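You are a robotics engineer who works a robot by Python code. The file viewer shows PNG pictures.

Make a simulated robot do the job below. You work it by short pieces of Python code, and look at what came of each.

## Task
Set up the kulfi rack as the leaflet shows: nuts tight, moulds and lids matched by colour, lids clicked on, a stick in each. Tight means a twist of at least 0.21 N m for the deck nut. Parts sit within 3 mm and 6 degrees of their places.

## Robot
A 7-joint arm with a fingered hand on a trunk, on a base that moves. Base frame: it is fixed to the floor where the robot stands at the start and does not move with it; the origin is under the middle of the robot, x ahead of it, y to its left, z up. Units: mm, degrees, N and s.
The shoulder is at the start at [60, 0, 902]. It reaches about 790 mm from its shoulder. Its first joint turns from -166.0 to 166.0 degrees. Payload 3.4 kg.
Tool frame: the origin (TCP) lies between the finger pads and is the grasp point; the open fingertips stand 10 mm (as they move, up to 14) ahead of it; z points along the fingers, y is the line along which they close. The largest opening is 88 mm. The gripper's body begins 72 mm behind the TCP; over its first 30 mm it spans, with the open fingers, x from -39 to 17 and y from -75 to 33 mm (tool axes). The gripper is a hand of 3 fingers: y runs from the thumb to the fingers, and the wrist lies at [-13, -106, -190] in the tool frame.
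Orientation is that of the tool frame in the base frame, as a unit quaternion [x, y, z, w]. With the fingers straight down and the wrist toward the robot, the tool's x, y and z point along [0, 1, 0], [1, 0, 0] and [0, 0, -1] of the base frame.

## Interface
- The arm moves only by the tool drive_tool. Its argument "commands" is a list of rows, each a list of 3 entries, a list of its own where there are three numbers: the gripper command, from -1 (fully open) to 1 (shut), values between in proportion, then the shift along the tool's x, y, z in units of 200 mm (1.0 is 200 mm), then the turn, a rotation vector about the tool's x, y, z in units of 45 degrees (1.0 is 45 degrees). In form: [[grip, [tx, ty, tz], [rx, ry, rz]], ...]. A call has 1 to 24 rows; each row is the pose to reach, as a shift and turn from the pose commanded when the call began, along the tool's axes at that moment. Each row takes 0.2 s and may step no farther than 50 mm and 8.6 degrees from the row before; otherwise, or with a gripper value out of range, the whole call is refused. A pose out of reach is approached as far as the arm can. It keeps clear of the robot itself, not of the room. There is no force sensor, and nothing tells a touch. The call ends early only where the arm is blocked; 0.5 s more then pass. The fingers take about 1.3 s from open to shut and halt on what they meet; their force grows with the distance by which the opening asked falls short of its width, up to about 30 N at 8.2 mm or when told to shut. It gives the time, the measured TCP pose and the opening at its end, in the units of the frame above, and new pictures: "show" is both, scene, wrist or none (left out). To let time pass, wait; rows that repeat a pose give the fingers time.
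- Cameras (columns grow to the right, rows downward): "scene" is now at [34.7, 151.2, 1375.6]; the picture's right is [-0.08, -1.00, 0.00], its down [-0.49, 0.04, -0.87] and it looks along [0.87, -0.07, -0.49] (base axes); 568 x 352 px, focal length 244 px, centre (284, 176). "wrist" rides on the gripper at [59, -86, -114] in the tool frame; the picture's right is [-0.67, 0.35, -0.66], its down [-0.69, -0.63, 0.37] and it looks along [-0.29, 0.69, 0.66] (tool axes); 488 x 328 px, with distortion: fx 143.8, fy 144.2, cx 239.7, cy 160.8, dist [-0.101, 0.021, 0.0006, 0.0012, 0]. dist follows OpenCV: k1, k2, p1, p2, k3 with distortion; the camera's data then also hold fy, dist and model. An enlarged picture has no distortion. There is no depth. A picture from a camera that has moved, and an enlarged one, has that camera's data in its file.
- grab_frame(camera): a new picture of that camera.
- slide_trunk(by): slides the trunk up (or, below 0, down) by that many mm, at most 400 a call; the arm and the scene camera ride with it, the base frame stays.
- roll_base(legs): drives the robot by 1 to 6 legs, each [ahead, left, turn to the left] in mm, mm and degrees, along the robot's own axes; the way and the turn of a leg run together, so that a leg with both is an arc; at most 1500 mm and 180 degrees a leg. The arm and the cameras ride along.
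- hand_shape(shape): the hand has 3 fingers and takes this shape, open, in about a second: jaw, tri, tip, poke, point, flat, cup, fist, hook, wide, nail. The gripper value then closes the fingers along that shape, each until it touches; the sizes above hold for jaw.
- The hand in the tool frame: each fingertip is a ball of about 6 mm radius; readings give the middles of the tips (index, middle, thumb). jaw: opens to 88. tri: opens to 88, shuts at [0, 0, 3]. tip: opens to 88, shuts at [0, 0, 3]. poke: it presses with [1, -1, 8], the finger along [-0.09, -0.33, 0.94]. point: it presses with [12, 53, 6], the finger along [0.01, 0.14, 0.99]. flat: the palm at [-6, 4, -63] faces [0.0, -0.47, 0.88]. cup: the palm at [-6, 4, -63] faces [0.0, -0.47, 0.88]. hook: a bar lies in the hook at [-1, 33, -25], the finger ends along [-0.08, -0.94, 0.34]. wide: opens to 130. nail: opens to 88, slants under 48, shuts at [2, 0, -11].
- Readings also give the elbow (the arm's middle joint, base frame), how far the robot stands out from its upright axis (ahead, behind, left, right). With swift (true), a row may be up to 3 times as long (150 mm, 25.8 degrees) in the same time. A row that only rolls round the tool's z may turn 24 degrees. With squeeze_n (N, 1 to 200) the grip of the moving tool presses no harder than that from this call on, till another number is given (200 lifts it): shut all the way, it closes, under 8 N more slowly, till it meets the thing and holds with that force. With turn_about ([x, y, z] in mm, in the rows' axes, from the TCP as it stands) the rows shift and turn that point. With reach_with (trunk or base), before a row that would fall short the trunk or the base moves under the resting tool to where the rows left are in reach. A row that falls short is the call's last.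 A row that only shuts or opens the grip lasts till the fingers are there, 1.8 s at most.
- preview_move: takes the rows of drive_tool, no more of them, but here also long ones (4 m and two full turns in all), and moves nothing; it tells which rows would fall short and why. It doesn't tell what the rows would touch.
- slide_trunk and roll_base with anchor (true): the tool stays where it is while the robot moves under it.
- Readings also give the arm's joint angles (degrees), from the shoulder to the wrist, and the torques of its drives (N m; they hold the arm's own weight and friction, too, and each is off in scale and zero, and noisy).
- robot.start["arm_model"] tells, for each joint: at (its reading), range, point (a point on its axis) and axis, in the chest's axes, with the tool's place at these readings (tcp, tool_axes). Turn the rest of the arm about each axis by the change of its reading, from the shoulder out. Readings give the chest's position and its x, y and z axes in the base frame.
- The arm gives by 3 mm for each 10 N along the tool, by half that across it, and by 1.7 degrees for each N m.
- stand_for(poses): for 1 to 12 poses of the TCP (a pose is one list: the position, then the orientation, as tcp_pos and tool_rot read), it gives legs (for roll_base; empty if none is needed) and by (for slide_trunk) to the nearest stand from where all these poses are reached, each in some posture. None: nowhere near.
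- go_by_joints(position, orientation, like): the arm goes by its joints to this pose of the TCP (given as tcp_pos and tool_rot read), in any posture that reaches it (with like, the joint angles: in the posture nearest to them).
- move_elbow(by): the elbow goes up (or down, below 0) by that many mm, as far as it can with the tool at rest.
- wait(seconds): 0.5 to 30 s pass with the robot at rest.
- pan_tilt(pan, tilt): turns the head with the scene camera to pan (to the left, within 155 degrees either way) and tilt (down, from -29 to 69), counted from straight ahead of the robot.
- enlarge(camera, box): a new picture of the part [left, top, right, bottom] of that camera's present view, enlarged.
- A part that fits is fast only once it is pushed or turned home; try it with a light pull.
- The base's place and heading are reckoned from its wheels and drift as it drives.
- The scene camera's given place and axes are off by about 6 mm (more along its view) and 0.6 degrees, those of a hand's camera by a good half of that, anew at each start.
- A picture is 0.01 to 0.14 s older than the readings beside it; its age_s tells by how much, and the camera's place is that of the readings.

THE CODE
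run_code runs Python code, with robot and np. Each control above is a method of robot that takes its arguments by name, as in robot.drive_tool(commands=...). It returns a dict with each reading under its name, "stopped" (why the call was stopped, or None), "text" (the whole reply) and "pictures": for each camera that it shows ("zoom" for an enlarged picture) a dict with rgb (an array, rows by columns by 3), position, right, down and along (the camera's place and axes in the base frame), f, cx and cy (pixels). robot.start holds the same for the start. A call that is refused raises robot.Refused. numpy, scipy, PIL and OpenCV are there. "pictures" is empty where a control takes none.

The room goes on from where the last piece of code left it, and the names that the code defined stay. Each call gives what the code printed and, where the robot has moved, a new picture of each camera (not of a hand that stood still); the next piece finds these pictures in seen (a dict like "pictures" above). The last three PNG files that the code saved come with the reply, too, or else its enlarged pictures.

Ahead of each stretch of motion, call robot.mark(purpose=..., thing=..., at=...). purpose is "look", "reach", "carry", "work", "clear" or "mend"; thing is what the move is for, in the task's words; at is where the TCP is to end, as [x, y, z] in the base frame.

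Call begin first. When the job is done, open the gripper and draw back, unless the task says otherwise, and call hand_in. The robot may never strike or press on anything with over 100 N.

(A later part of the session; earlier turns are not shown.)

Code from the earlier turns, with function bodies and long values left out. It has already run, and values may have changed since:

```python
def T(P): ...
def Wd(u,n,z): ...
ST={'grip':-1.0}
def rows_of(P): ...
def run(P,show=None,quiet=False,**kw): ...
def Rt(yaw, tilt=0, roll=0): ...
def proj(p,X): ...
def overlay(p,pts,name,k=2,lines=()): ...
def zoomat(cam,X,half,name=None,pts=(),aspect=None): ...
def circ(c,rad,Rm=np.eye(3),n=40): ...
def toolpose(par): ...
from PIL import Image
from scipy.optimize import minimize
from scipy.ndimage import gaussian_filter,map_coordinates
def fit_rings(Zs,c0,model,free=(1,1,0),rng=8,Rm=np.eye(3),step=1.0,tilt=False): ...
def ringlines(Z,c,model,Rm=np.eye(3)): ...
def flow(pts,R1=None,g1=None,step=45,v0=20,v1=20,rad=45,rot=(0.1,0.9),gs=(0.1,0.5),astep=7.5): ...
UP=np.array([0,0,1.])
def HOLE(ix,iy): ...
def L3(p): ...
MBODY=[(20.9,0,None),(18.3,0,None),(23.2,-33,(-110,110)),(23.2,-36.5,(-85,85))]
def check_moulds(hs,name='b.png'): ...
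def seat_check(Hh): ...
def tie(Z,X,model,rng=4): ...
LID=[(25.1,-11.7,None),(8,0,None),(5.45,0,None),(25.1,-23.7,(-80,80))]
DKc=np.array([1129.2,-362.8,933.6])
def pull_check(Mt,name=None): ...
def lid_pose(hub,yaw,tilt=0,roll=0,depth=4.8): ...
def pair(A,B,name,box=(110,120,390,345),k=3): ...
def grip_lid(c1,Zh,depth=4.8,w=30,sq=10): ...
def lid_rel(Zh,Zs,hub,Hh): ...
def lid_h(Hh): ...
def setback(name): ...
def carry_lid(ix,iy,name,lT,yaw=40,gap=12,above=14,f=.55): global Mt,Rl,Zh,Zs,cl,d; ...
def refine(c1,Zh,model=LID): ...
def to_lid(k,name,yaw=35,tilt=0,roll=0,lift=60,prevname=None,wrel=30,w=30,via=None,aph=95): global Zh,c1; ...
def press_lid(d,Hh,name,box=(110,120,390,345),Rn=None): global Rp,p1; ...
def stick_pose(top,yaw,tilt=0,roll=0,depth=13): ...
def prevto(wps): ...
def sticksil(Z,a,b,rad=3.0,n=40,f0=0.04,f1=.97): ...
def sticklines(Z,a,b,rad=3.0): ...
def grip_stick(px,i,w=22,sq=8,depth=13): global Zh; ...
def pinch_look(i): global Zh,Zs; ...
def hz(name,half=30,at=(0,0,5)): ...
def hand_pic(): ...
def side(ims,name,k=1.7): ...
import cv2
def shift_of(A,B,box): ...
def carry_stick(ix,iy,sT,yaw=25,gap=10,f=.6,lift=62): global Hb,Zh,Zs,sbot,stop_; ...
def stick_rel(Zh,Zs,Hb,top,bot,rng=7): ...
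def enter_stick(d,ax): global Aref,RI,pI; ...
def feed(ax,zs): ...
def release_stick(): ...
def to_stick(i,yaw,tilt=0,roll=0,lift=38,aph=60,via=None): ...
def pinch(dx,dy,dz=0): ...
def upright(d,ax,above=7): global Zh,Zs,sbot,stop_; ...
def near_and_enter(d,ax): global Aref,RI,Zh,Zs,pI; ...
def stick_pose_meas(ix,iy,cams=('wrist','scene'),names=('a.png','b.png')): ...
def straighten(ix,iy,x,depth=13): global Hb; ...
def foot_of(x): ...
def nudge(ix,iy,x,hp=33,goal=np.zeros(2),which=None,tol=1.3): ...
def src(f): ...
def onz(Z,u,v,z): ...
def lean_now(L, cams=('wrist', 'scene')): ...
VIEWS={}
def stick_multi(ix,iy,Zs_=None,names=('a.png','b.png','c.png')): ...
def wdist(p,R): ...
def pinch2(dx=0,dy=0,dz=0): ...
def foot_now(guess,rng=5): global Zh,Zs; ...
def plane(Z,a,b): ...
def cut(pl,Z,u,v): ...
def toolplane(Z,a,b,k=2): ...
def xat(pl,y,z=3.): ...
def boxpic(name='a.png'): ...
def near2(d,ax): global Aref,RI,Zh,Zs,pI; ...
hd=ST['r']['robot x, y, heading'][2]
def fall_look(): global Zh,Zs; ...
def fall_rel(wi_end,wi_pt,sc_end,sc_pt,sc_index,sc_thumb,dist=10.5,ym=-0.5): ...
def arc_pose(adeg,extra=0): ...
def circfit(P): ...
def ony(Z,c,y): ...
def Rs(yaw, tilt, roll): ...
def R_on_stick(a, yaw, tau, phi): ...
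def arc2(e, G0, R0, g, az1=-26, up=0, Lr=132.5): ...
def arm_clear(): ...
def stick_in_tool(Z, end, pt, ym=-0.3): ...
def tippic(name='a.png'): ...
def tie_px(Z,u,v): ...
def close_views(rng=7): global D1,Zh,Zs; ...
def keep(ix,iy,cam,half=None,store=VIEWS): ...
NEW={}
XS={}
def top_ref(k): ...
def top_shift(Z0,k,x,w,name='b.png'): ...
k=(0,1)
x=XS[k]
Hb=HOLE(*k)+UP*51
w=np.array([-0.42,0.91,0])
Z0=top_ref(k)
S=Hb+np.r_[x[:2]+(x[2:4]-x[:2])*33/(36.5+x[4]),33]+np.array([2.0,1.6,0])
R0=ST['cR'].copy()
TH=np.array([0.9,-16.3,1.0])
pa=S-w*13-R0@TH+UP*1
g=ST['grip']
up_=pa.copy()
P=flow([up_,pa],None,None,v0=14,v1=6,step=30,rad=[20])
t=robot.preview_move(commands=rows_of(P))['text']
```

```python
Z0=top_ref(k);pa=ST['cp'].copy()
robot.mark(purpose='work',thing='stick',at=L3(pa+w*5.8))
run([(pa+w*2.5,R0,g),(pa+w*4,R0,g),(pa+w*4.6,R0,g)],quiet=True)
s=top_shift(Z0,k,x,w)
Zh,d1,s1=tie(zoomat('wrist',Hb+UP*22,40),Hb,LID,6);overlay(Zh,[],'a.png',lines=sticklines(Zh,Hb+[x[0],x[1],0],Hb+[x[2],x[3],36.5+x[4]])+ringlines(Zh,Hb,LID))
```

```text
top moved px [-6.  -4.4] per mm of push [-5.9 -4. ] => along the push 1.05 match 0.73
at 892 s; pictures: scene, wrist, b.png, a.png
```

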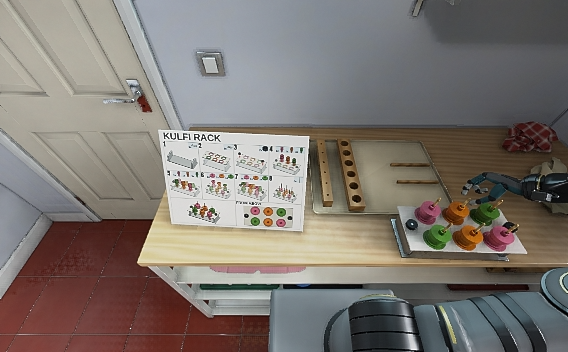

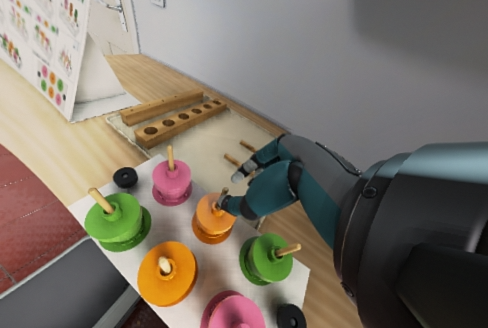

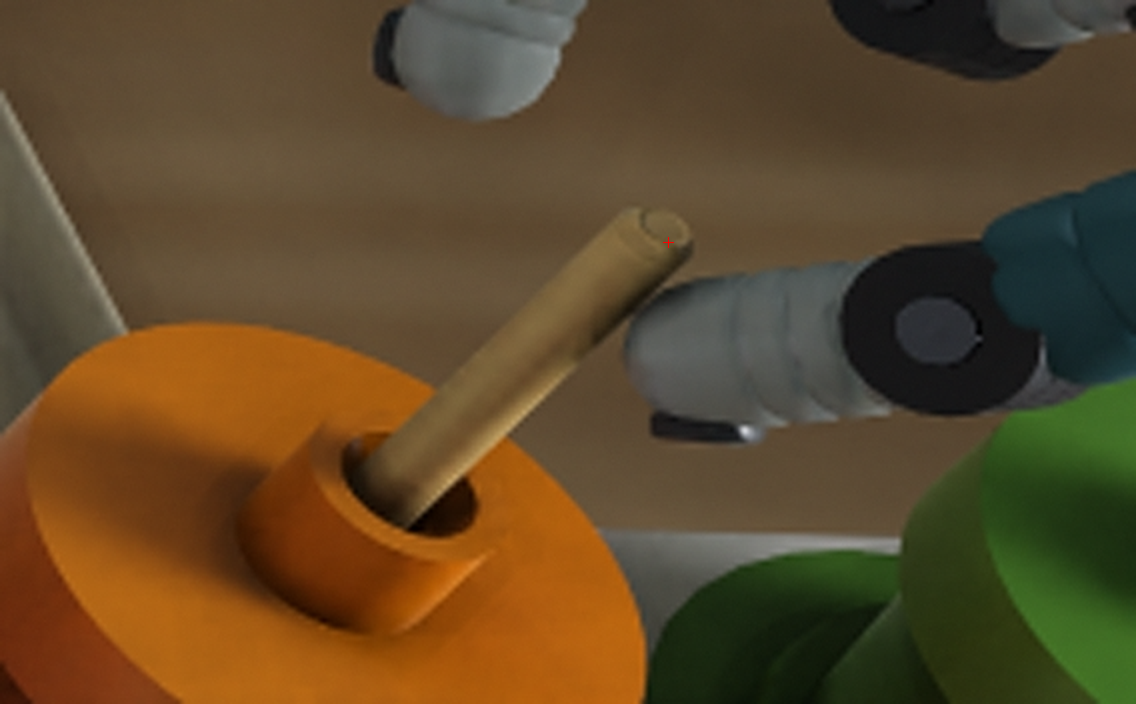

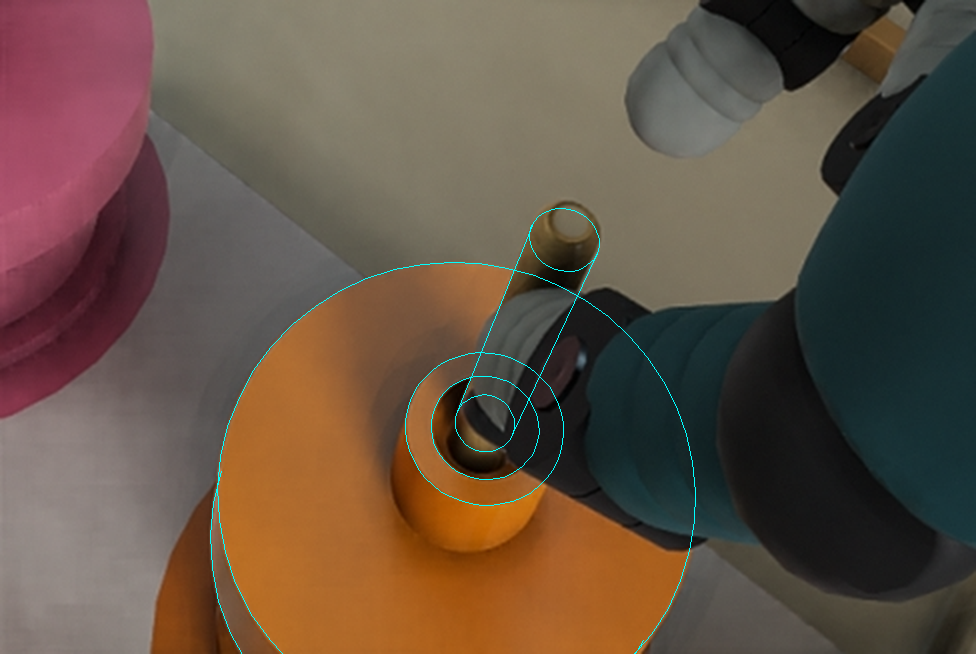

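```python
run([(pa+w*5.45,R0,g)],quiet=True)
s=top_shift(Z0,k,x,w)
```

```text
top moved px [-10.8  -7.3] per mm of push [-5.9 -4. ] => along the push 1.83 match 0.74
at 893 s; pictures: scene, wrist, b.png
```

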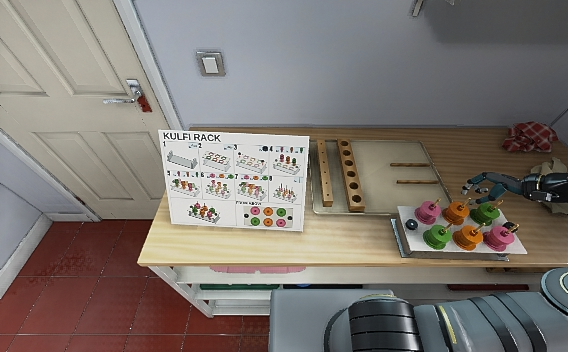

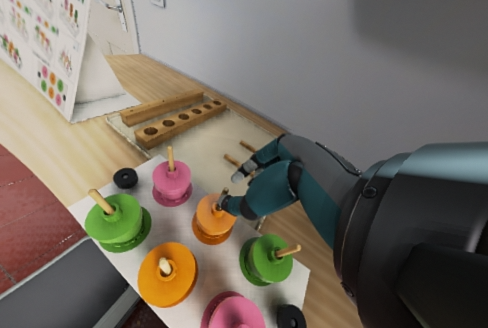

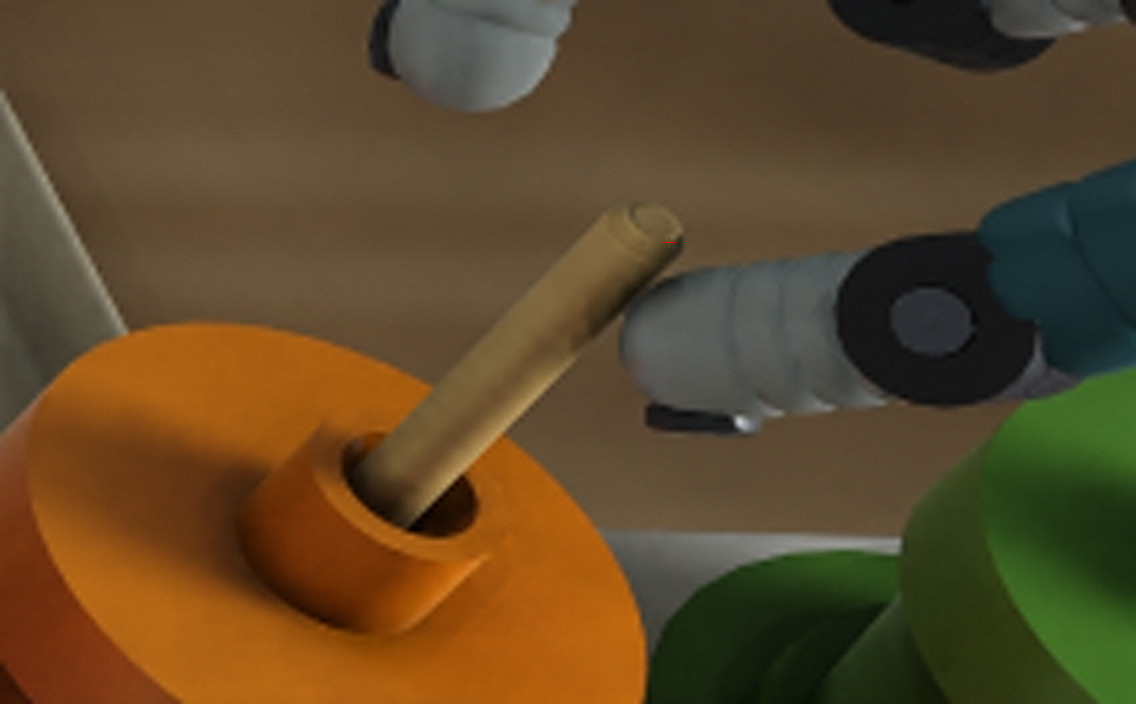

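```python
k2=(0,-1);x2=XS[k2];Hb2=HOLE(*k2)+UP*51;w2=np.array([-0.47,-0.883,0]);IX=np.array([1.0,15.3,2.2])
S2=Hb2+np.r_[x2[:2]+(x2[2:4]-x2[:2])*32/(36.5+x2[4]),32]
p0=ST['cp'].copy();pb=S2+np.array([2.0,.6,0])-w2*13-R0@IX+UP*1.5
P=flow([p0-w*4+UP*2,p0-w*6+UP*30,pb+UP*30,pb],None,None,v0=5,v1=6,step=26,rad=[2,14,14])
t=robot.preview_move(commands=rows_of(P))['text'];print(t[:30],[T(p).round() for p,_,_ in P])
if 'every row' in t:
    robot.mark(purpose='reach',thing='stick',at=L3(pb));run(P);print(ST['r']['fingertips'])
    top_shift(Z0,k,x,w,None)
    N2={};keep(0,1,'scene',store=N2);keep(0,1,'wrist',store=N2);stick_multi(0,1,Zs_=N2[(0,1)],names=('c.png',))
    Z02=top_ref(k2);overlay(Z02,[Hb2+[x2[2],x2[3],36.5+x2[4]]],'b.png')
    Zh,d1,s1=tie(zoomat('wrist',Hb2+UP*22,40),Hb2,LID,6);p,R=toolpose(Zh['raw'][2]);th=p+R@IX-d1;print(d1,s1,'index - stick',th-S2)
    v=th-Zh['position'];v/=np.linalg.norm(v);a=np.cross(v,UP);a/=np.linalg.norm(a)
    overlay(Zh,[th],'a.png',lines=[circ(th,5.9,np.column_stack([a,np.cross(v,a),v]))]+sticklines(Zh,Hb2+[x2[0],x2[1],0],Hb2+[x2[2],x2[3],36.5+x2[4]])+ringlines(Zh,Hb2,LID))
```

```text
every row is in reach
fingerti [array([ 926., -117., 1028.]), array([ 927., -110., 1046.]), array([ 927.,  -88., 1049.]), array([ 927.,  -65., 1049.]), array([ 926.,  -43., 1047.]), array([ 926.,  -34., 1030.]), array([ 926.,  -34., 1019.])]
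t 894.4 tcp [1131.3, -400.8, 1018.8] tab [ 926.68  -34.47 1018.8 ] w 22.0 stop None J [-70.7, -63.4, -111.6, 74.1, -11.0, 78.3, -53.7]
["joints allow a turn about the tool's z of: [170.0, -40.0]"]
[[-0.5, 15.3, 3.0], [-7.2, -2.7, -40.3], [0.2, -17.2, 2.4]]
top moved px [-6.   0.2] per mm of push [-5.9 -4. ] => along the push 0.68 match 0.55
(0, 1) scene [1.3 2.2 0. ] 0.68
(0, 1) wrist [3.6 2.3 0. ] 0.37
(0, 1) at hub [ 0.2 -0.3] top [-0.4 -0.6] height 39.3 lean [-0.9 -0.5] foot [1.9 0.5] score 0.62
[3.58 0.43 0.  ] 0.5088921446876995 index - stick [ 5.57 12.39  0.47]
at 894 s; pictures: scene, wrist, c.png, b.png, a.png
```

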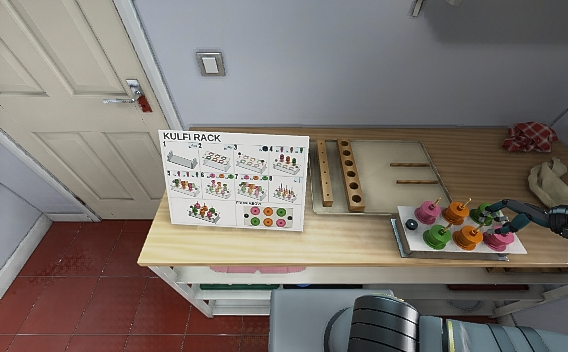

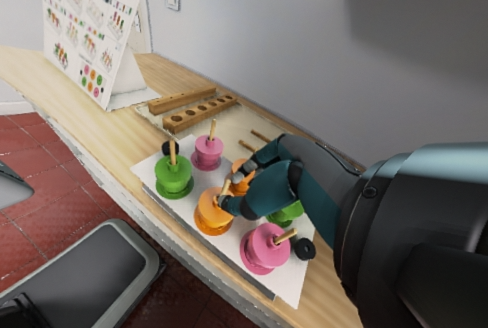

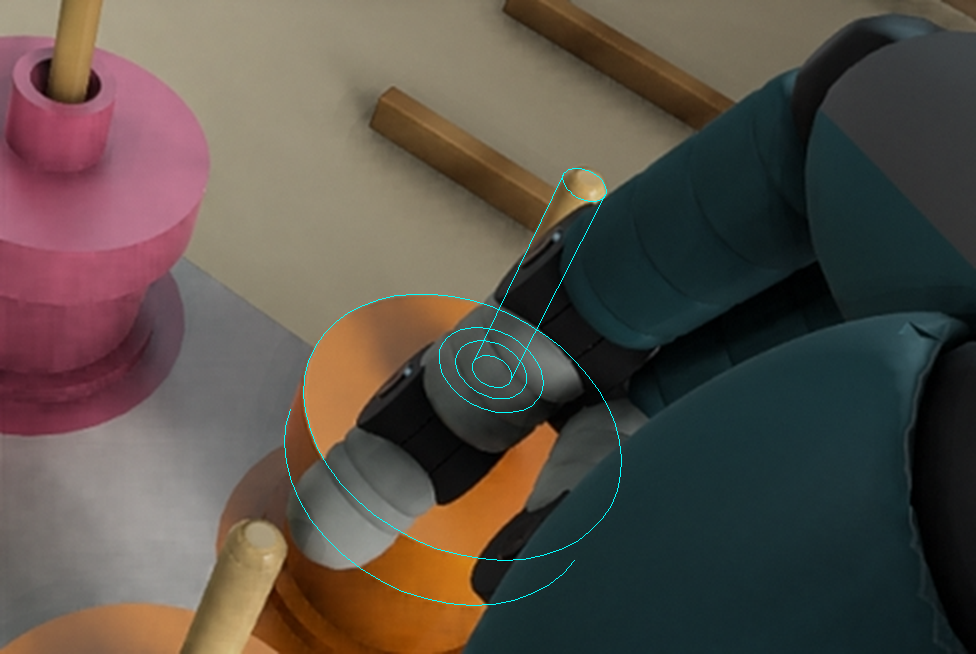

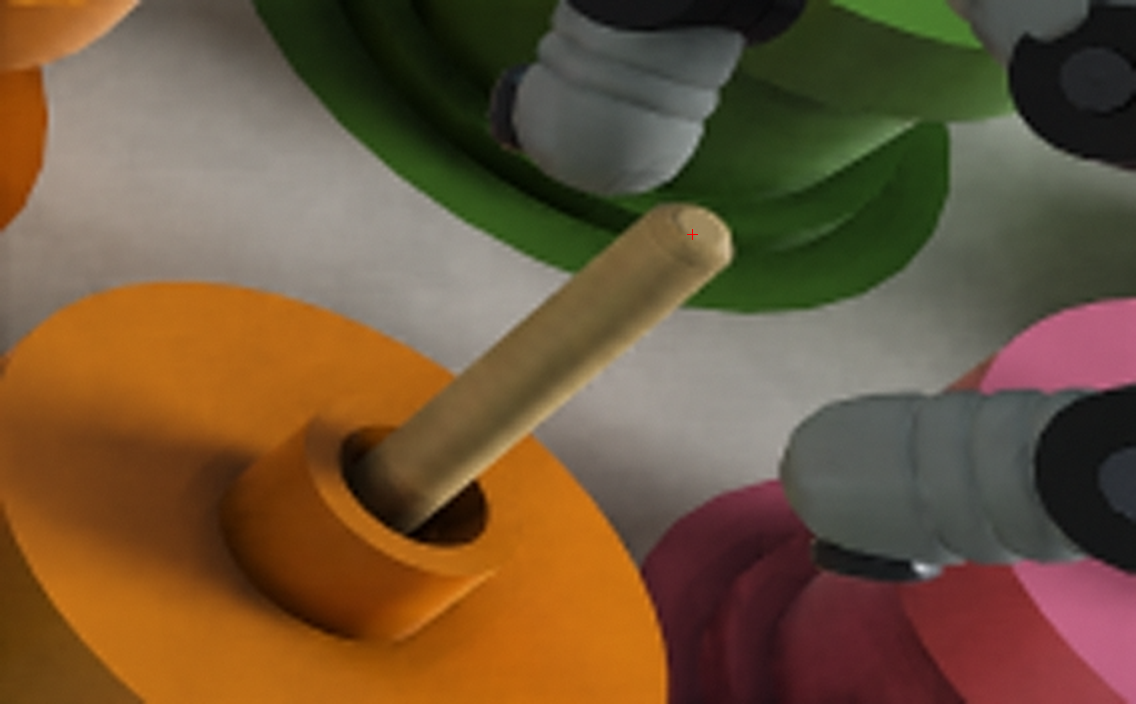

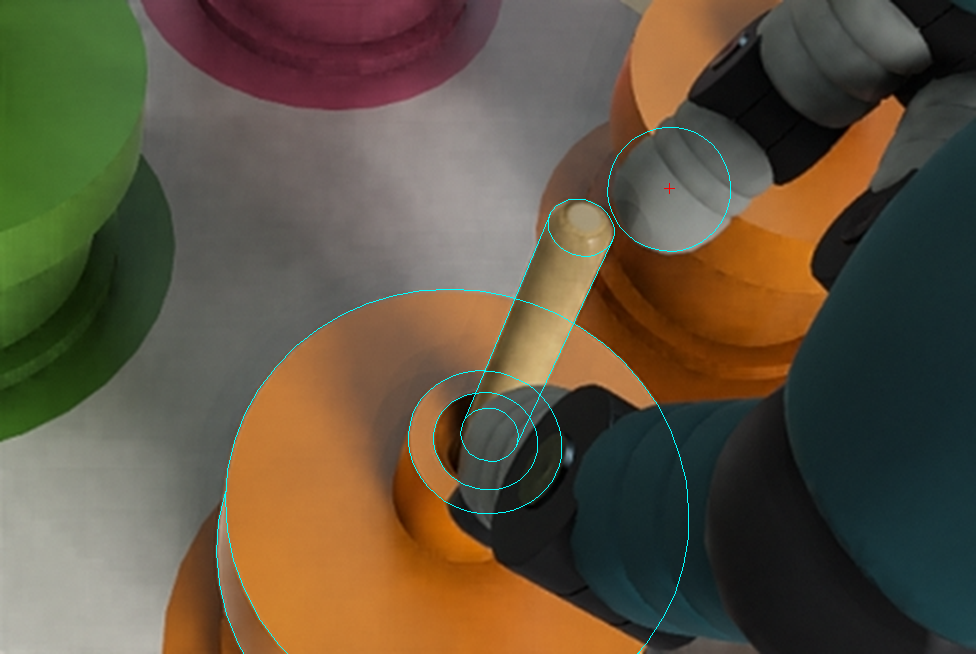

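```python
pb=ST['cp'].copy()
robot.mark(purpose='work',thing='stick',at=L3(pb+w2*7.1))
run([(pb+w2*3,R0,g),(pb+w2*5,R0,g),(pb+w2*6,R0,g)],quiet=True)
s=top_shift(Z02,k2,x2,w2)
Zh,d1,s1=tie(zoomat('wrist',Hb2+UP*22,40),Hb2,LID,6);overlay(Zh,[],'a.png',lines=sticklines(Zh,Hb2+[x2[0],x2[1],0],Hb2+[x2[2],x2[3],36.5+x2[4]])+ringlines(Zh,Hb2,LID))
```

```text
top moved px [5.1 7.6] per mm of push [1.4 5.5] => along the push 1.52 match 0.93
at 895 s; pictures: scene, wrist, b.png, a.png
```

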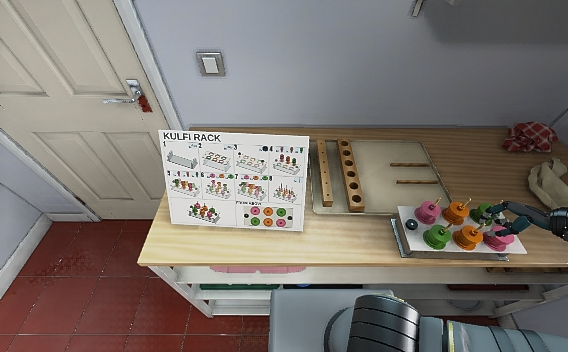

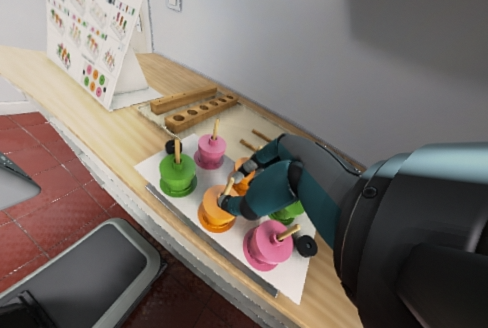

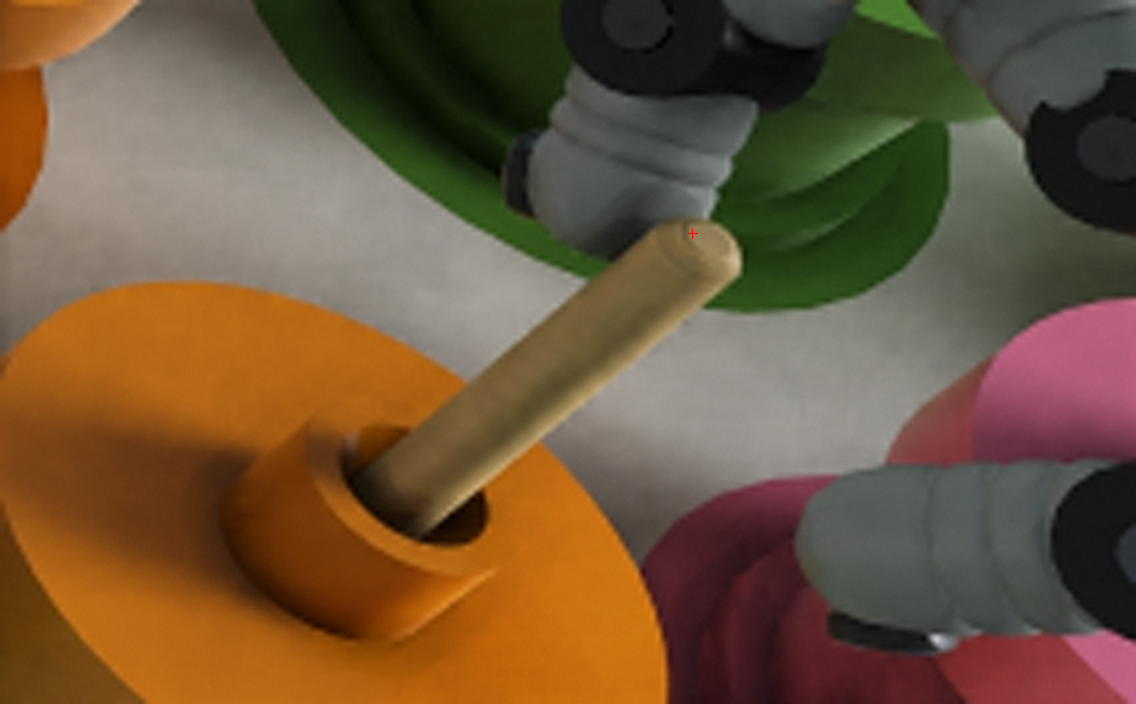

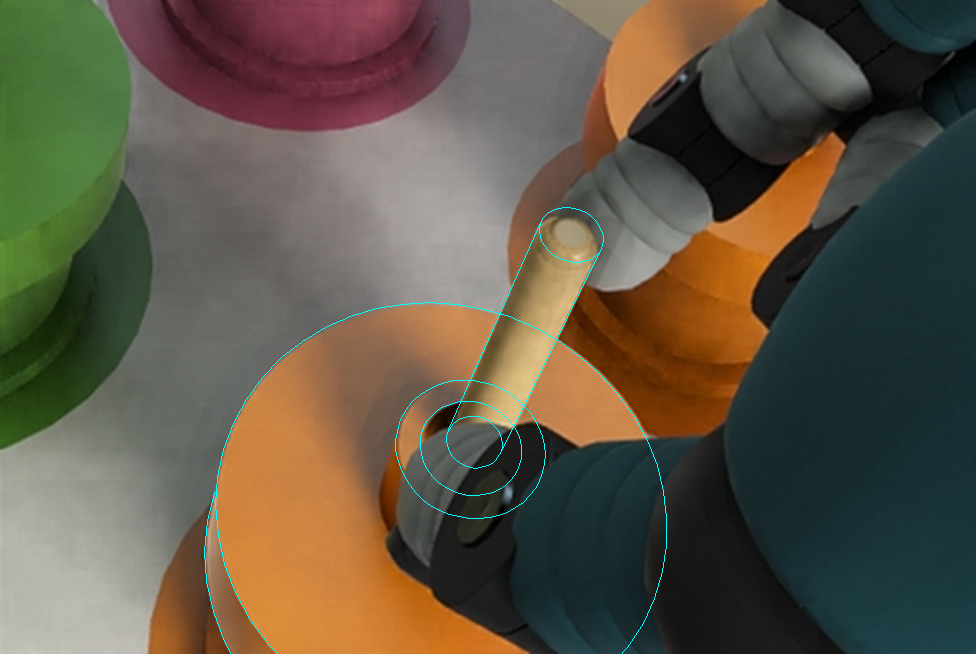

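```python
Tp=Hb2+[x2[2],x2[3],36.5+x2[4]];J2=np.column_stack([proj(Z02,Tp+e)-proj(Z02,Tp) for e in np.eye(3)[:2]])
dtop=np.linalg.solve(J2,[5.1,7.6]);goal=np.array([-1.1,-2.95]);rem=goal-dtop;print(dtop,rem)
run([(ST['cp']+np.r_[rem*.9,0],R0,g)],quiet=True)
s=top_shift(Z02,k2,x2,w2)
```

```text
[-0.16 -1.32] [-0.94 -1.63]
top moved px [ 5.2 13.2] per mm of push [1.4 5.5] => along the push 2.49 match 0.95
at 896 s; pictures: scene, wrist, b.png
```

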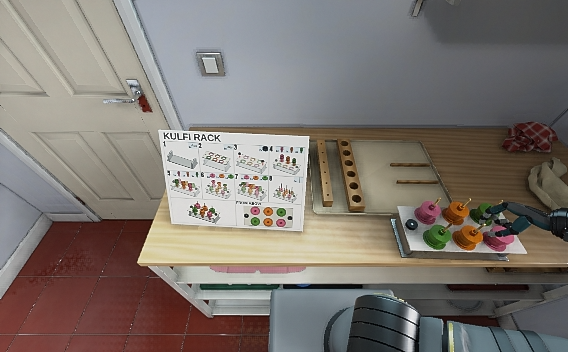

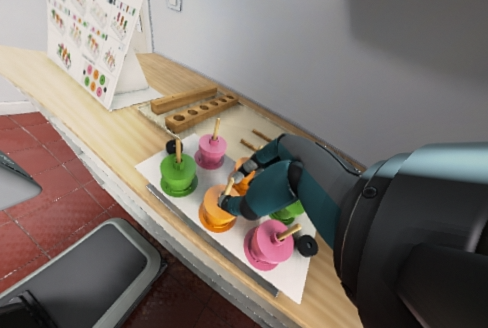

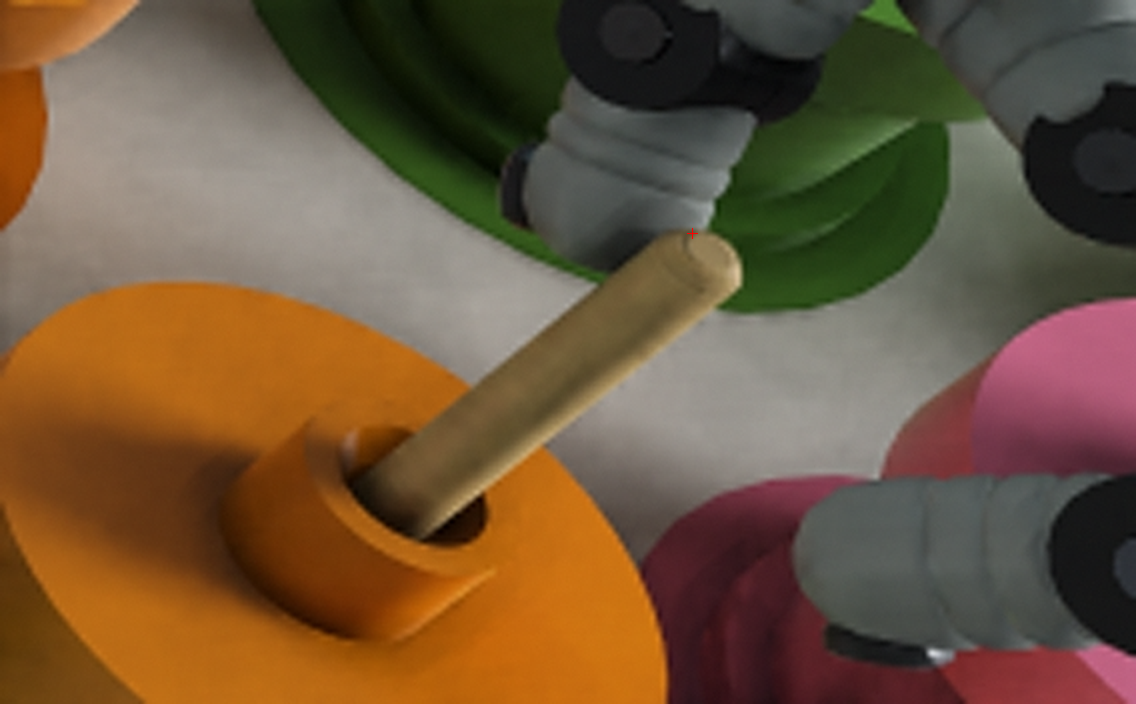

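```python
p0=ST['cp'].copy();Rf=Rt(hd+10,0,8);pf=Wd(935,-125,1150)
P=flow([p0-w2*4+UP*2,p0-w2*6+UP*45,pf],Rf,-1.0,v0=5,v1=15,step=35,rad=[2,20],rot=(.3,.95),gs=(.35,0))
t=robot.preview_move(commands=rows_of(P))['text'];print(t[:30],[(T(p).round(),round(g_,1)) for p,_,g_ in P])
if 'every row' in t:
    robot.mark(purpose='clear',thing='stick',at=L3(pf));run(P)
    N3={}
    for k in [(-1,1),(0,1),(1,1),(-1,-1),(0,-1),(1,-1)]:
        keep(*k,'scene',store=N3);keep(*k,'wrist',32,store=N3)
    for k in N3: XS[k]=stick_multi(*k,Zs_=N3[k],names={(0,-1):('a.png',),(0,1):('b.png',)}.get(k,()))
    zoomat('wrist',DKc+UP*30,100,'c.png')
```

```text
every row is in reach
fingerti [(array([ 925.,  -31., 1028.]), 0.5), (array([ 926.,  -32., 1050.]), 0.5), (array([ 927.,  -46., 1076.]), -1.0), (array([ 929.,  -68., 1097.]), -1.0), (array([ 932.,  -90., 1118.]), -1.0), (array([ 934., -111., 1137.]), -1.0), (array([ 935., -125., 1150.]), -1.0)]
t 897.8 tcp [1156.6, -313.7, 1150.2] tab [ 934.67 -124.82 1150.2 ] w 80.7 stop None J [-85.0, -50.7, -106.2, 60.0, -16.3, 77.7, -46.6]
["joints allow a turn about the tool's z of: [150.0, -30.0]"]
(-1, 1) scene [2.6 1.3 0. ] 0.68
(-1, 1) wrist [4.3 1.4 0. ] 0.72
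(0, 1) scene [1.1 2.2 0. ] 0.68
(0, 1) wrist [2.9 2.  0. ] 0.81
(1, 1) scene [ 2.8 -0.2  0. ] 0.64
(1, 1) wrist [ 4.7 -0.6  0. ] 0.71
(-1, -1) scene [1.4 0.2 0. ] 0.67
(-1, -1) wrist [ 2.6 -0.1  0. ] 0.8
(0, -1) scene [1.6 0.5 0. ] 0.69
(0, -1) wrist [3.  0.2 0. ] 0.86
(1, -1) scene [1.6 1.7 0. ] 0.66
(1, -1) wrist [3.4 1.  0. ] 0.74
(-1, 1) at hub [ 0.4 -0.1] top [ 0.1 -0.1] height 39.2 lean [-0.5  0.1] foot [ 1.3 -0.3] score 0.84
(0, 1) at hub [-0.1 -0.4] top [-0.5 -0.5] height 39.4 lean [-0.5 -0.2] foot [ 0.9 -0.1] score 0.86
(1, 1) at hub [-0.4  0.3] top [-0.4 -0.4] height 39.6 lean [-0. -1.] foot [-0.3  2.1] score 0.82
(-1, -1) at hub [ 0.2 -0.3] top [ 0.4 -0.2] height 39.3 lean [0.4 0.2] foot [-0.6 -0.6] score 0.93
(0, -1) at hub [-0.4 -0.5] top [-0.4  0. ] height 39.2 lean [0.1 0.8] foot [-0.6 -1.9] score 0.96
(1, -1) at hub [ 0.1 -0.4] top [0.  0.1] height 39.2 lean [-0.   0.7] foot [ 0.1 -1.6] score 0.91
at 919 s; pictures: scene, wrist, b.png, a.png, c.png
```

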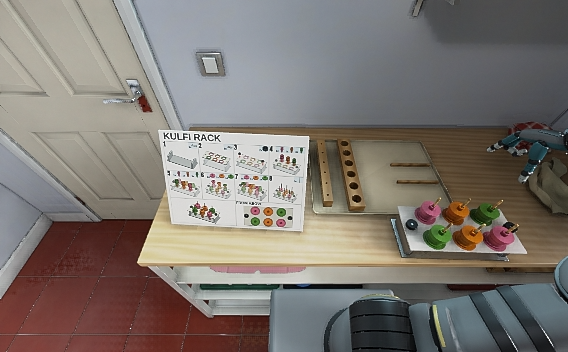

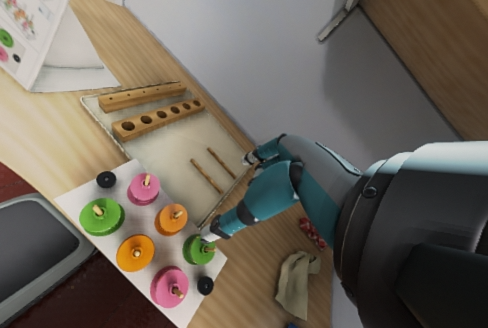

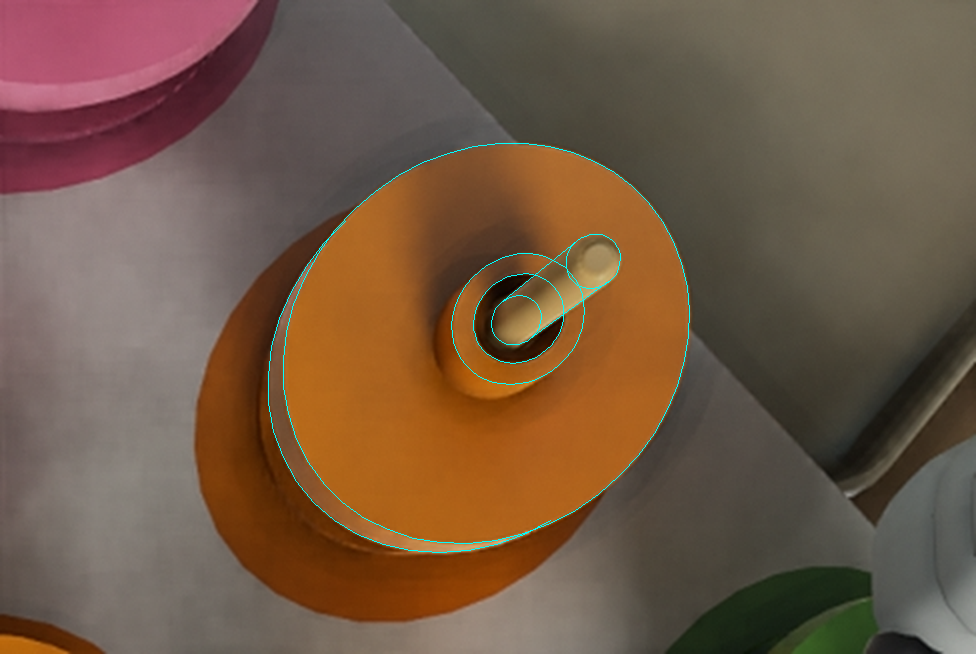

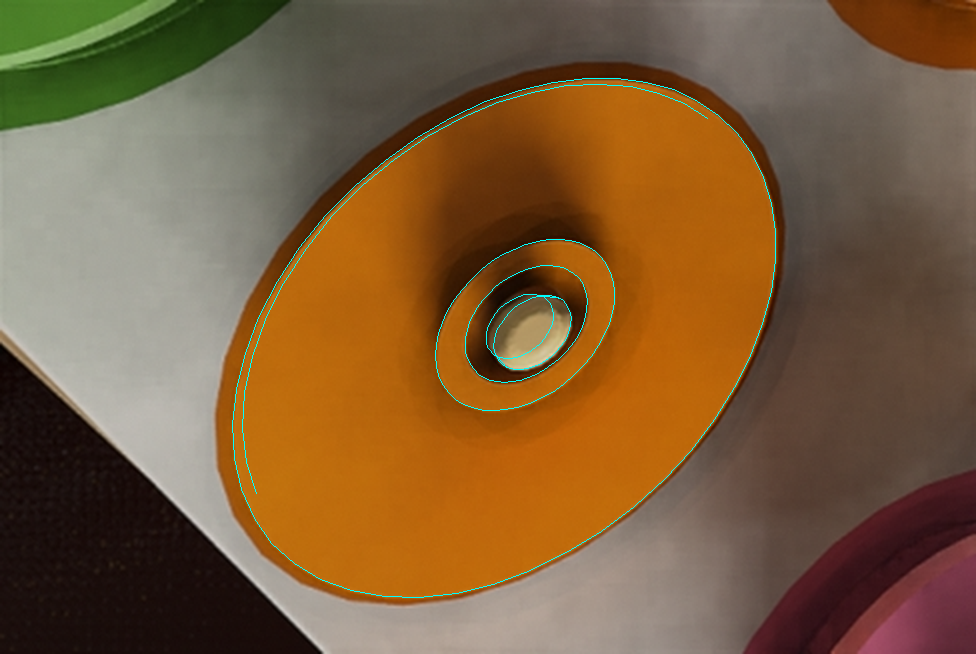

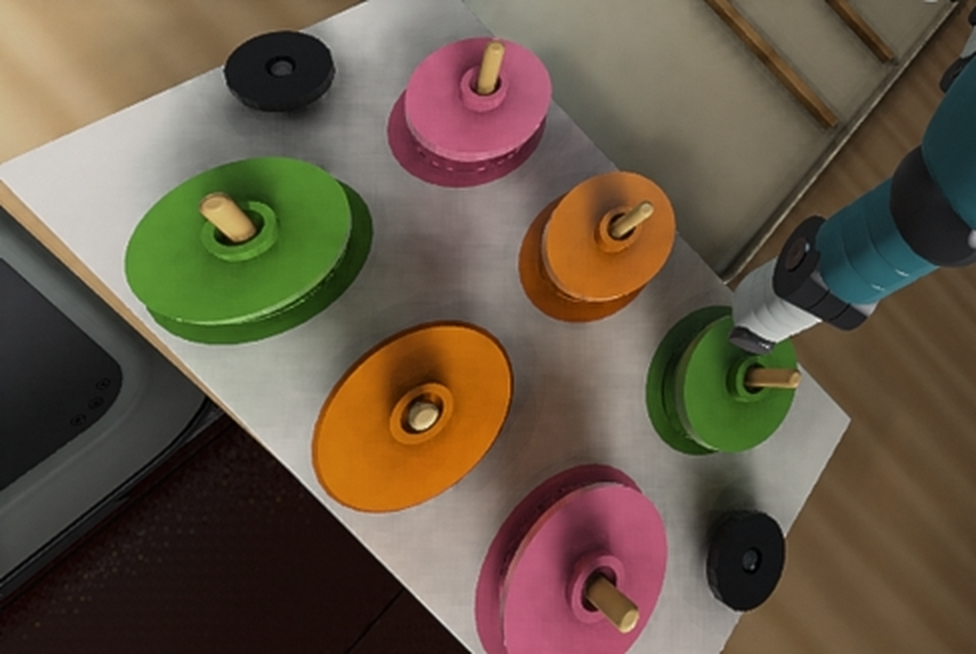

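```python
z=robot.enlarge(camera='scene',box=[155,125,315,235])['pictures']['zoom'];Image.fromarray(z['rgb']).resize((z['rgb'].shape[1]*2,z['rgb'].shape[0]*2),Image.LANCZOS).save('a.png')
zoomat('scene',DKc+UP*15,80,'b.png')
S=robot.grab_frame(camera='scene')['pictures']['scene'];overlay(S,[],'c.png')
for k in N3:
    c,Rr,s=fit_rings(N3[k],HOLE(*k)+UP*51,LID,free=(1,1,1),rng=1,tilt=True);print(k,'lid height over model',round((c-HOLE(*k))[2]-51,1),'tilt',round(np.degrees(np.arccos(Rr[2,2])),1),round(s,2))
```

```text
(-1, 1) lid height over model 0.0 tilt 0.3 0.7
(0, 1) lid height over model 0.0 tilt 0.2 0.74
(1, 1) lid height over model 0.0 tilt 0.2 0.67
(-1, -1) lid height over model -0.0 tilt 0.2 0.73
(0, -1) lid height over model -0.0 tilt 0.7 0.78
(1, -1) lid height over model 0.0 tilt 0.4 0.7
at 924 s; pictures: a.png, b.png, c.png
```

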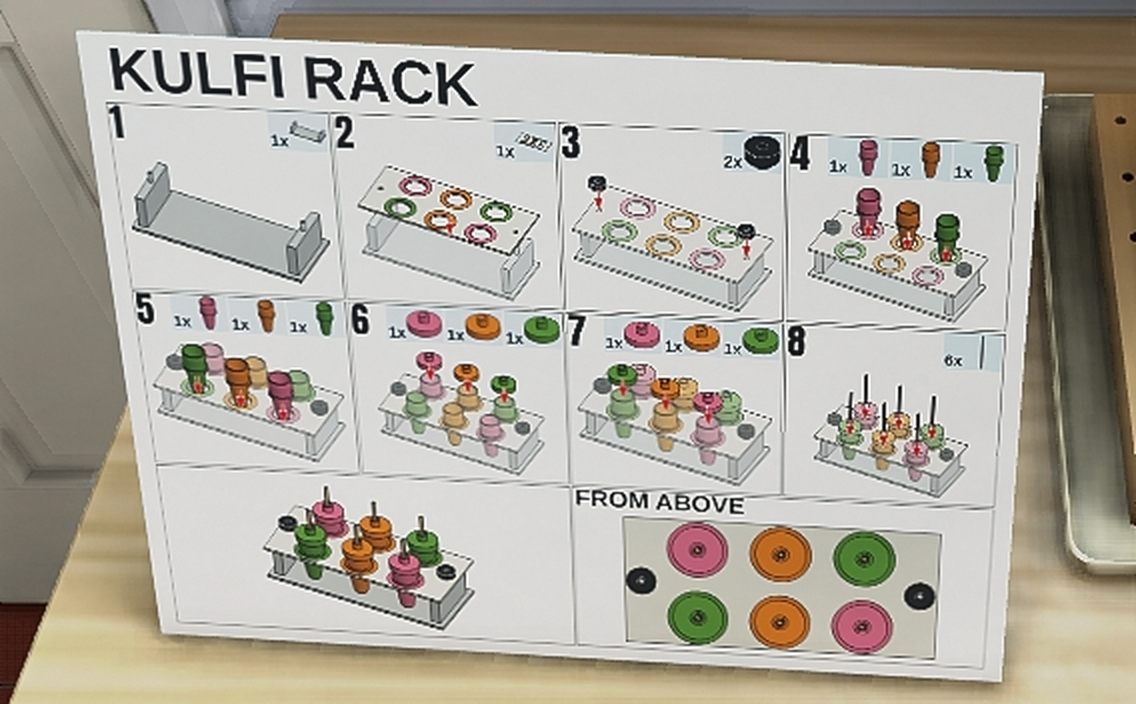

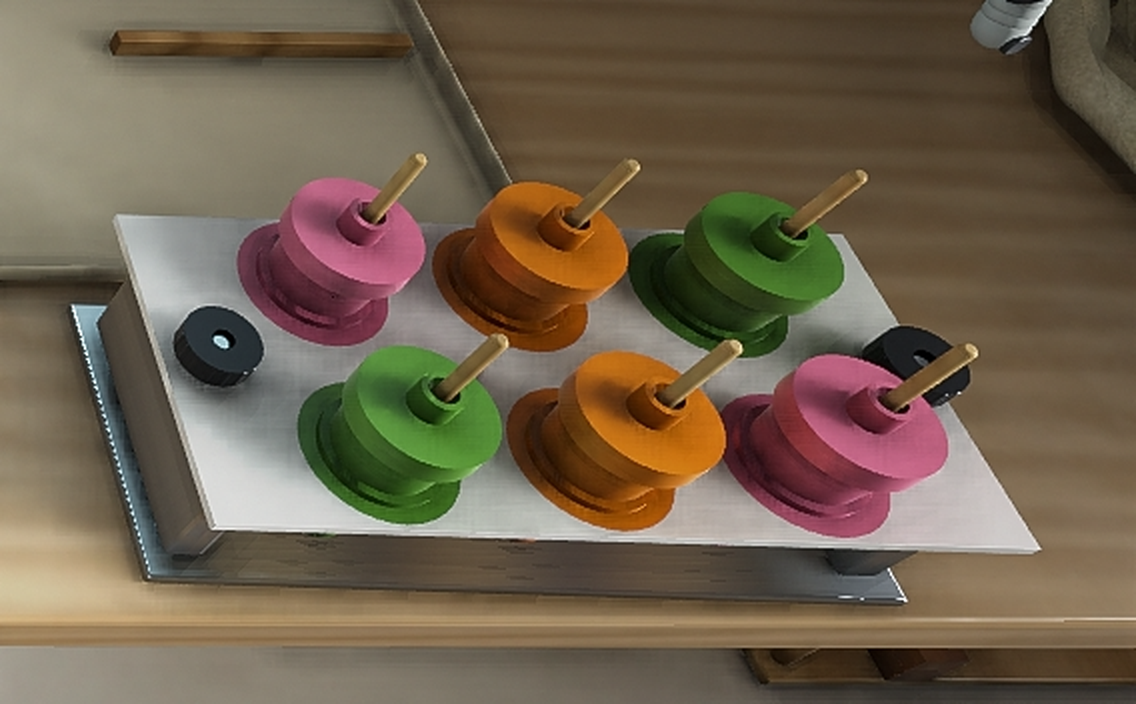

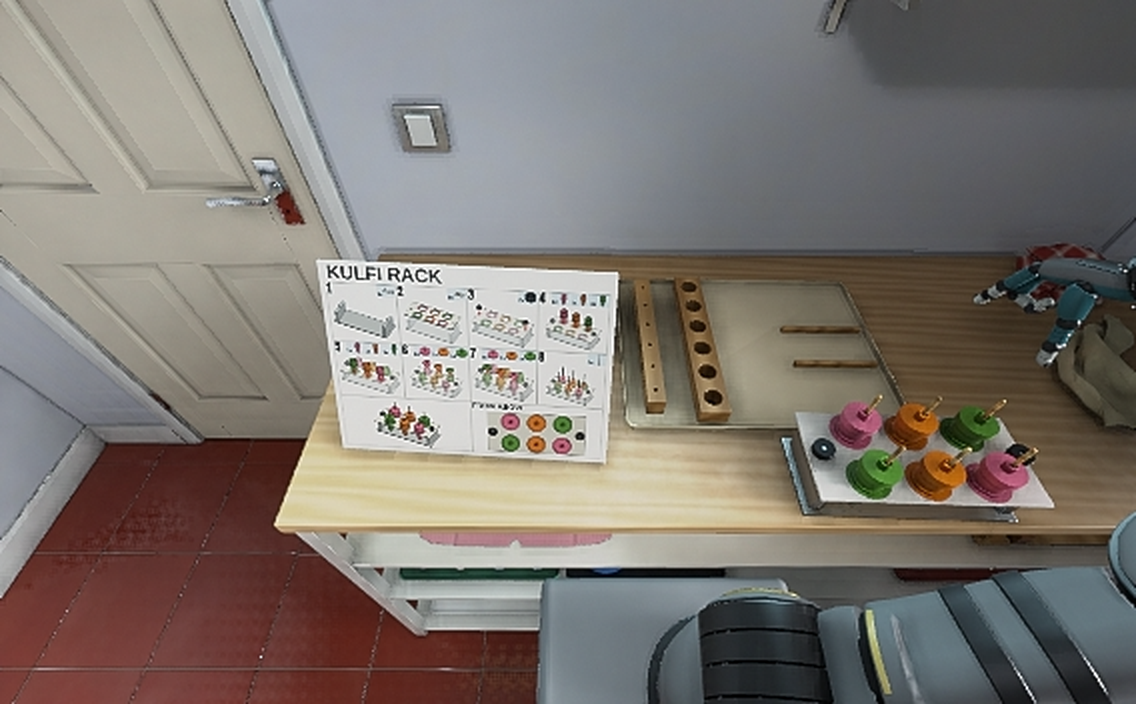

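Request:
hand_in()

```text
Handed in.
```

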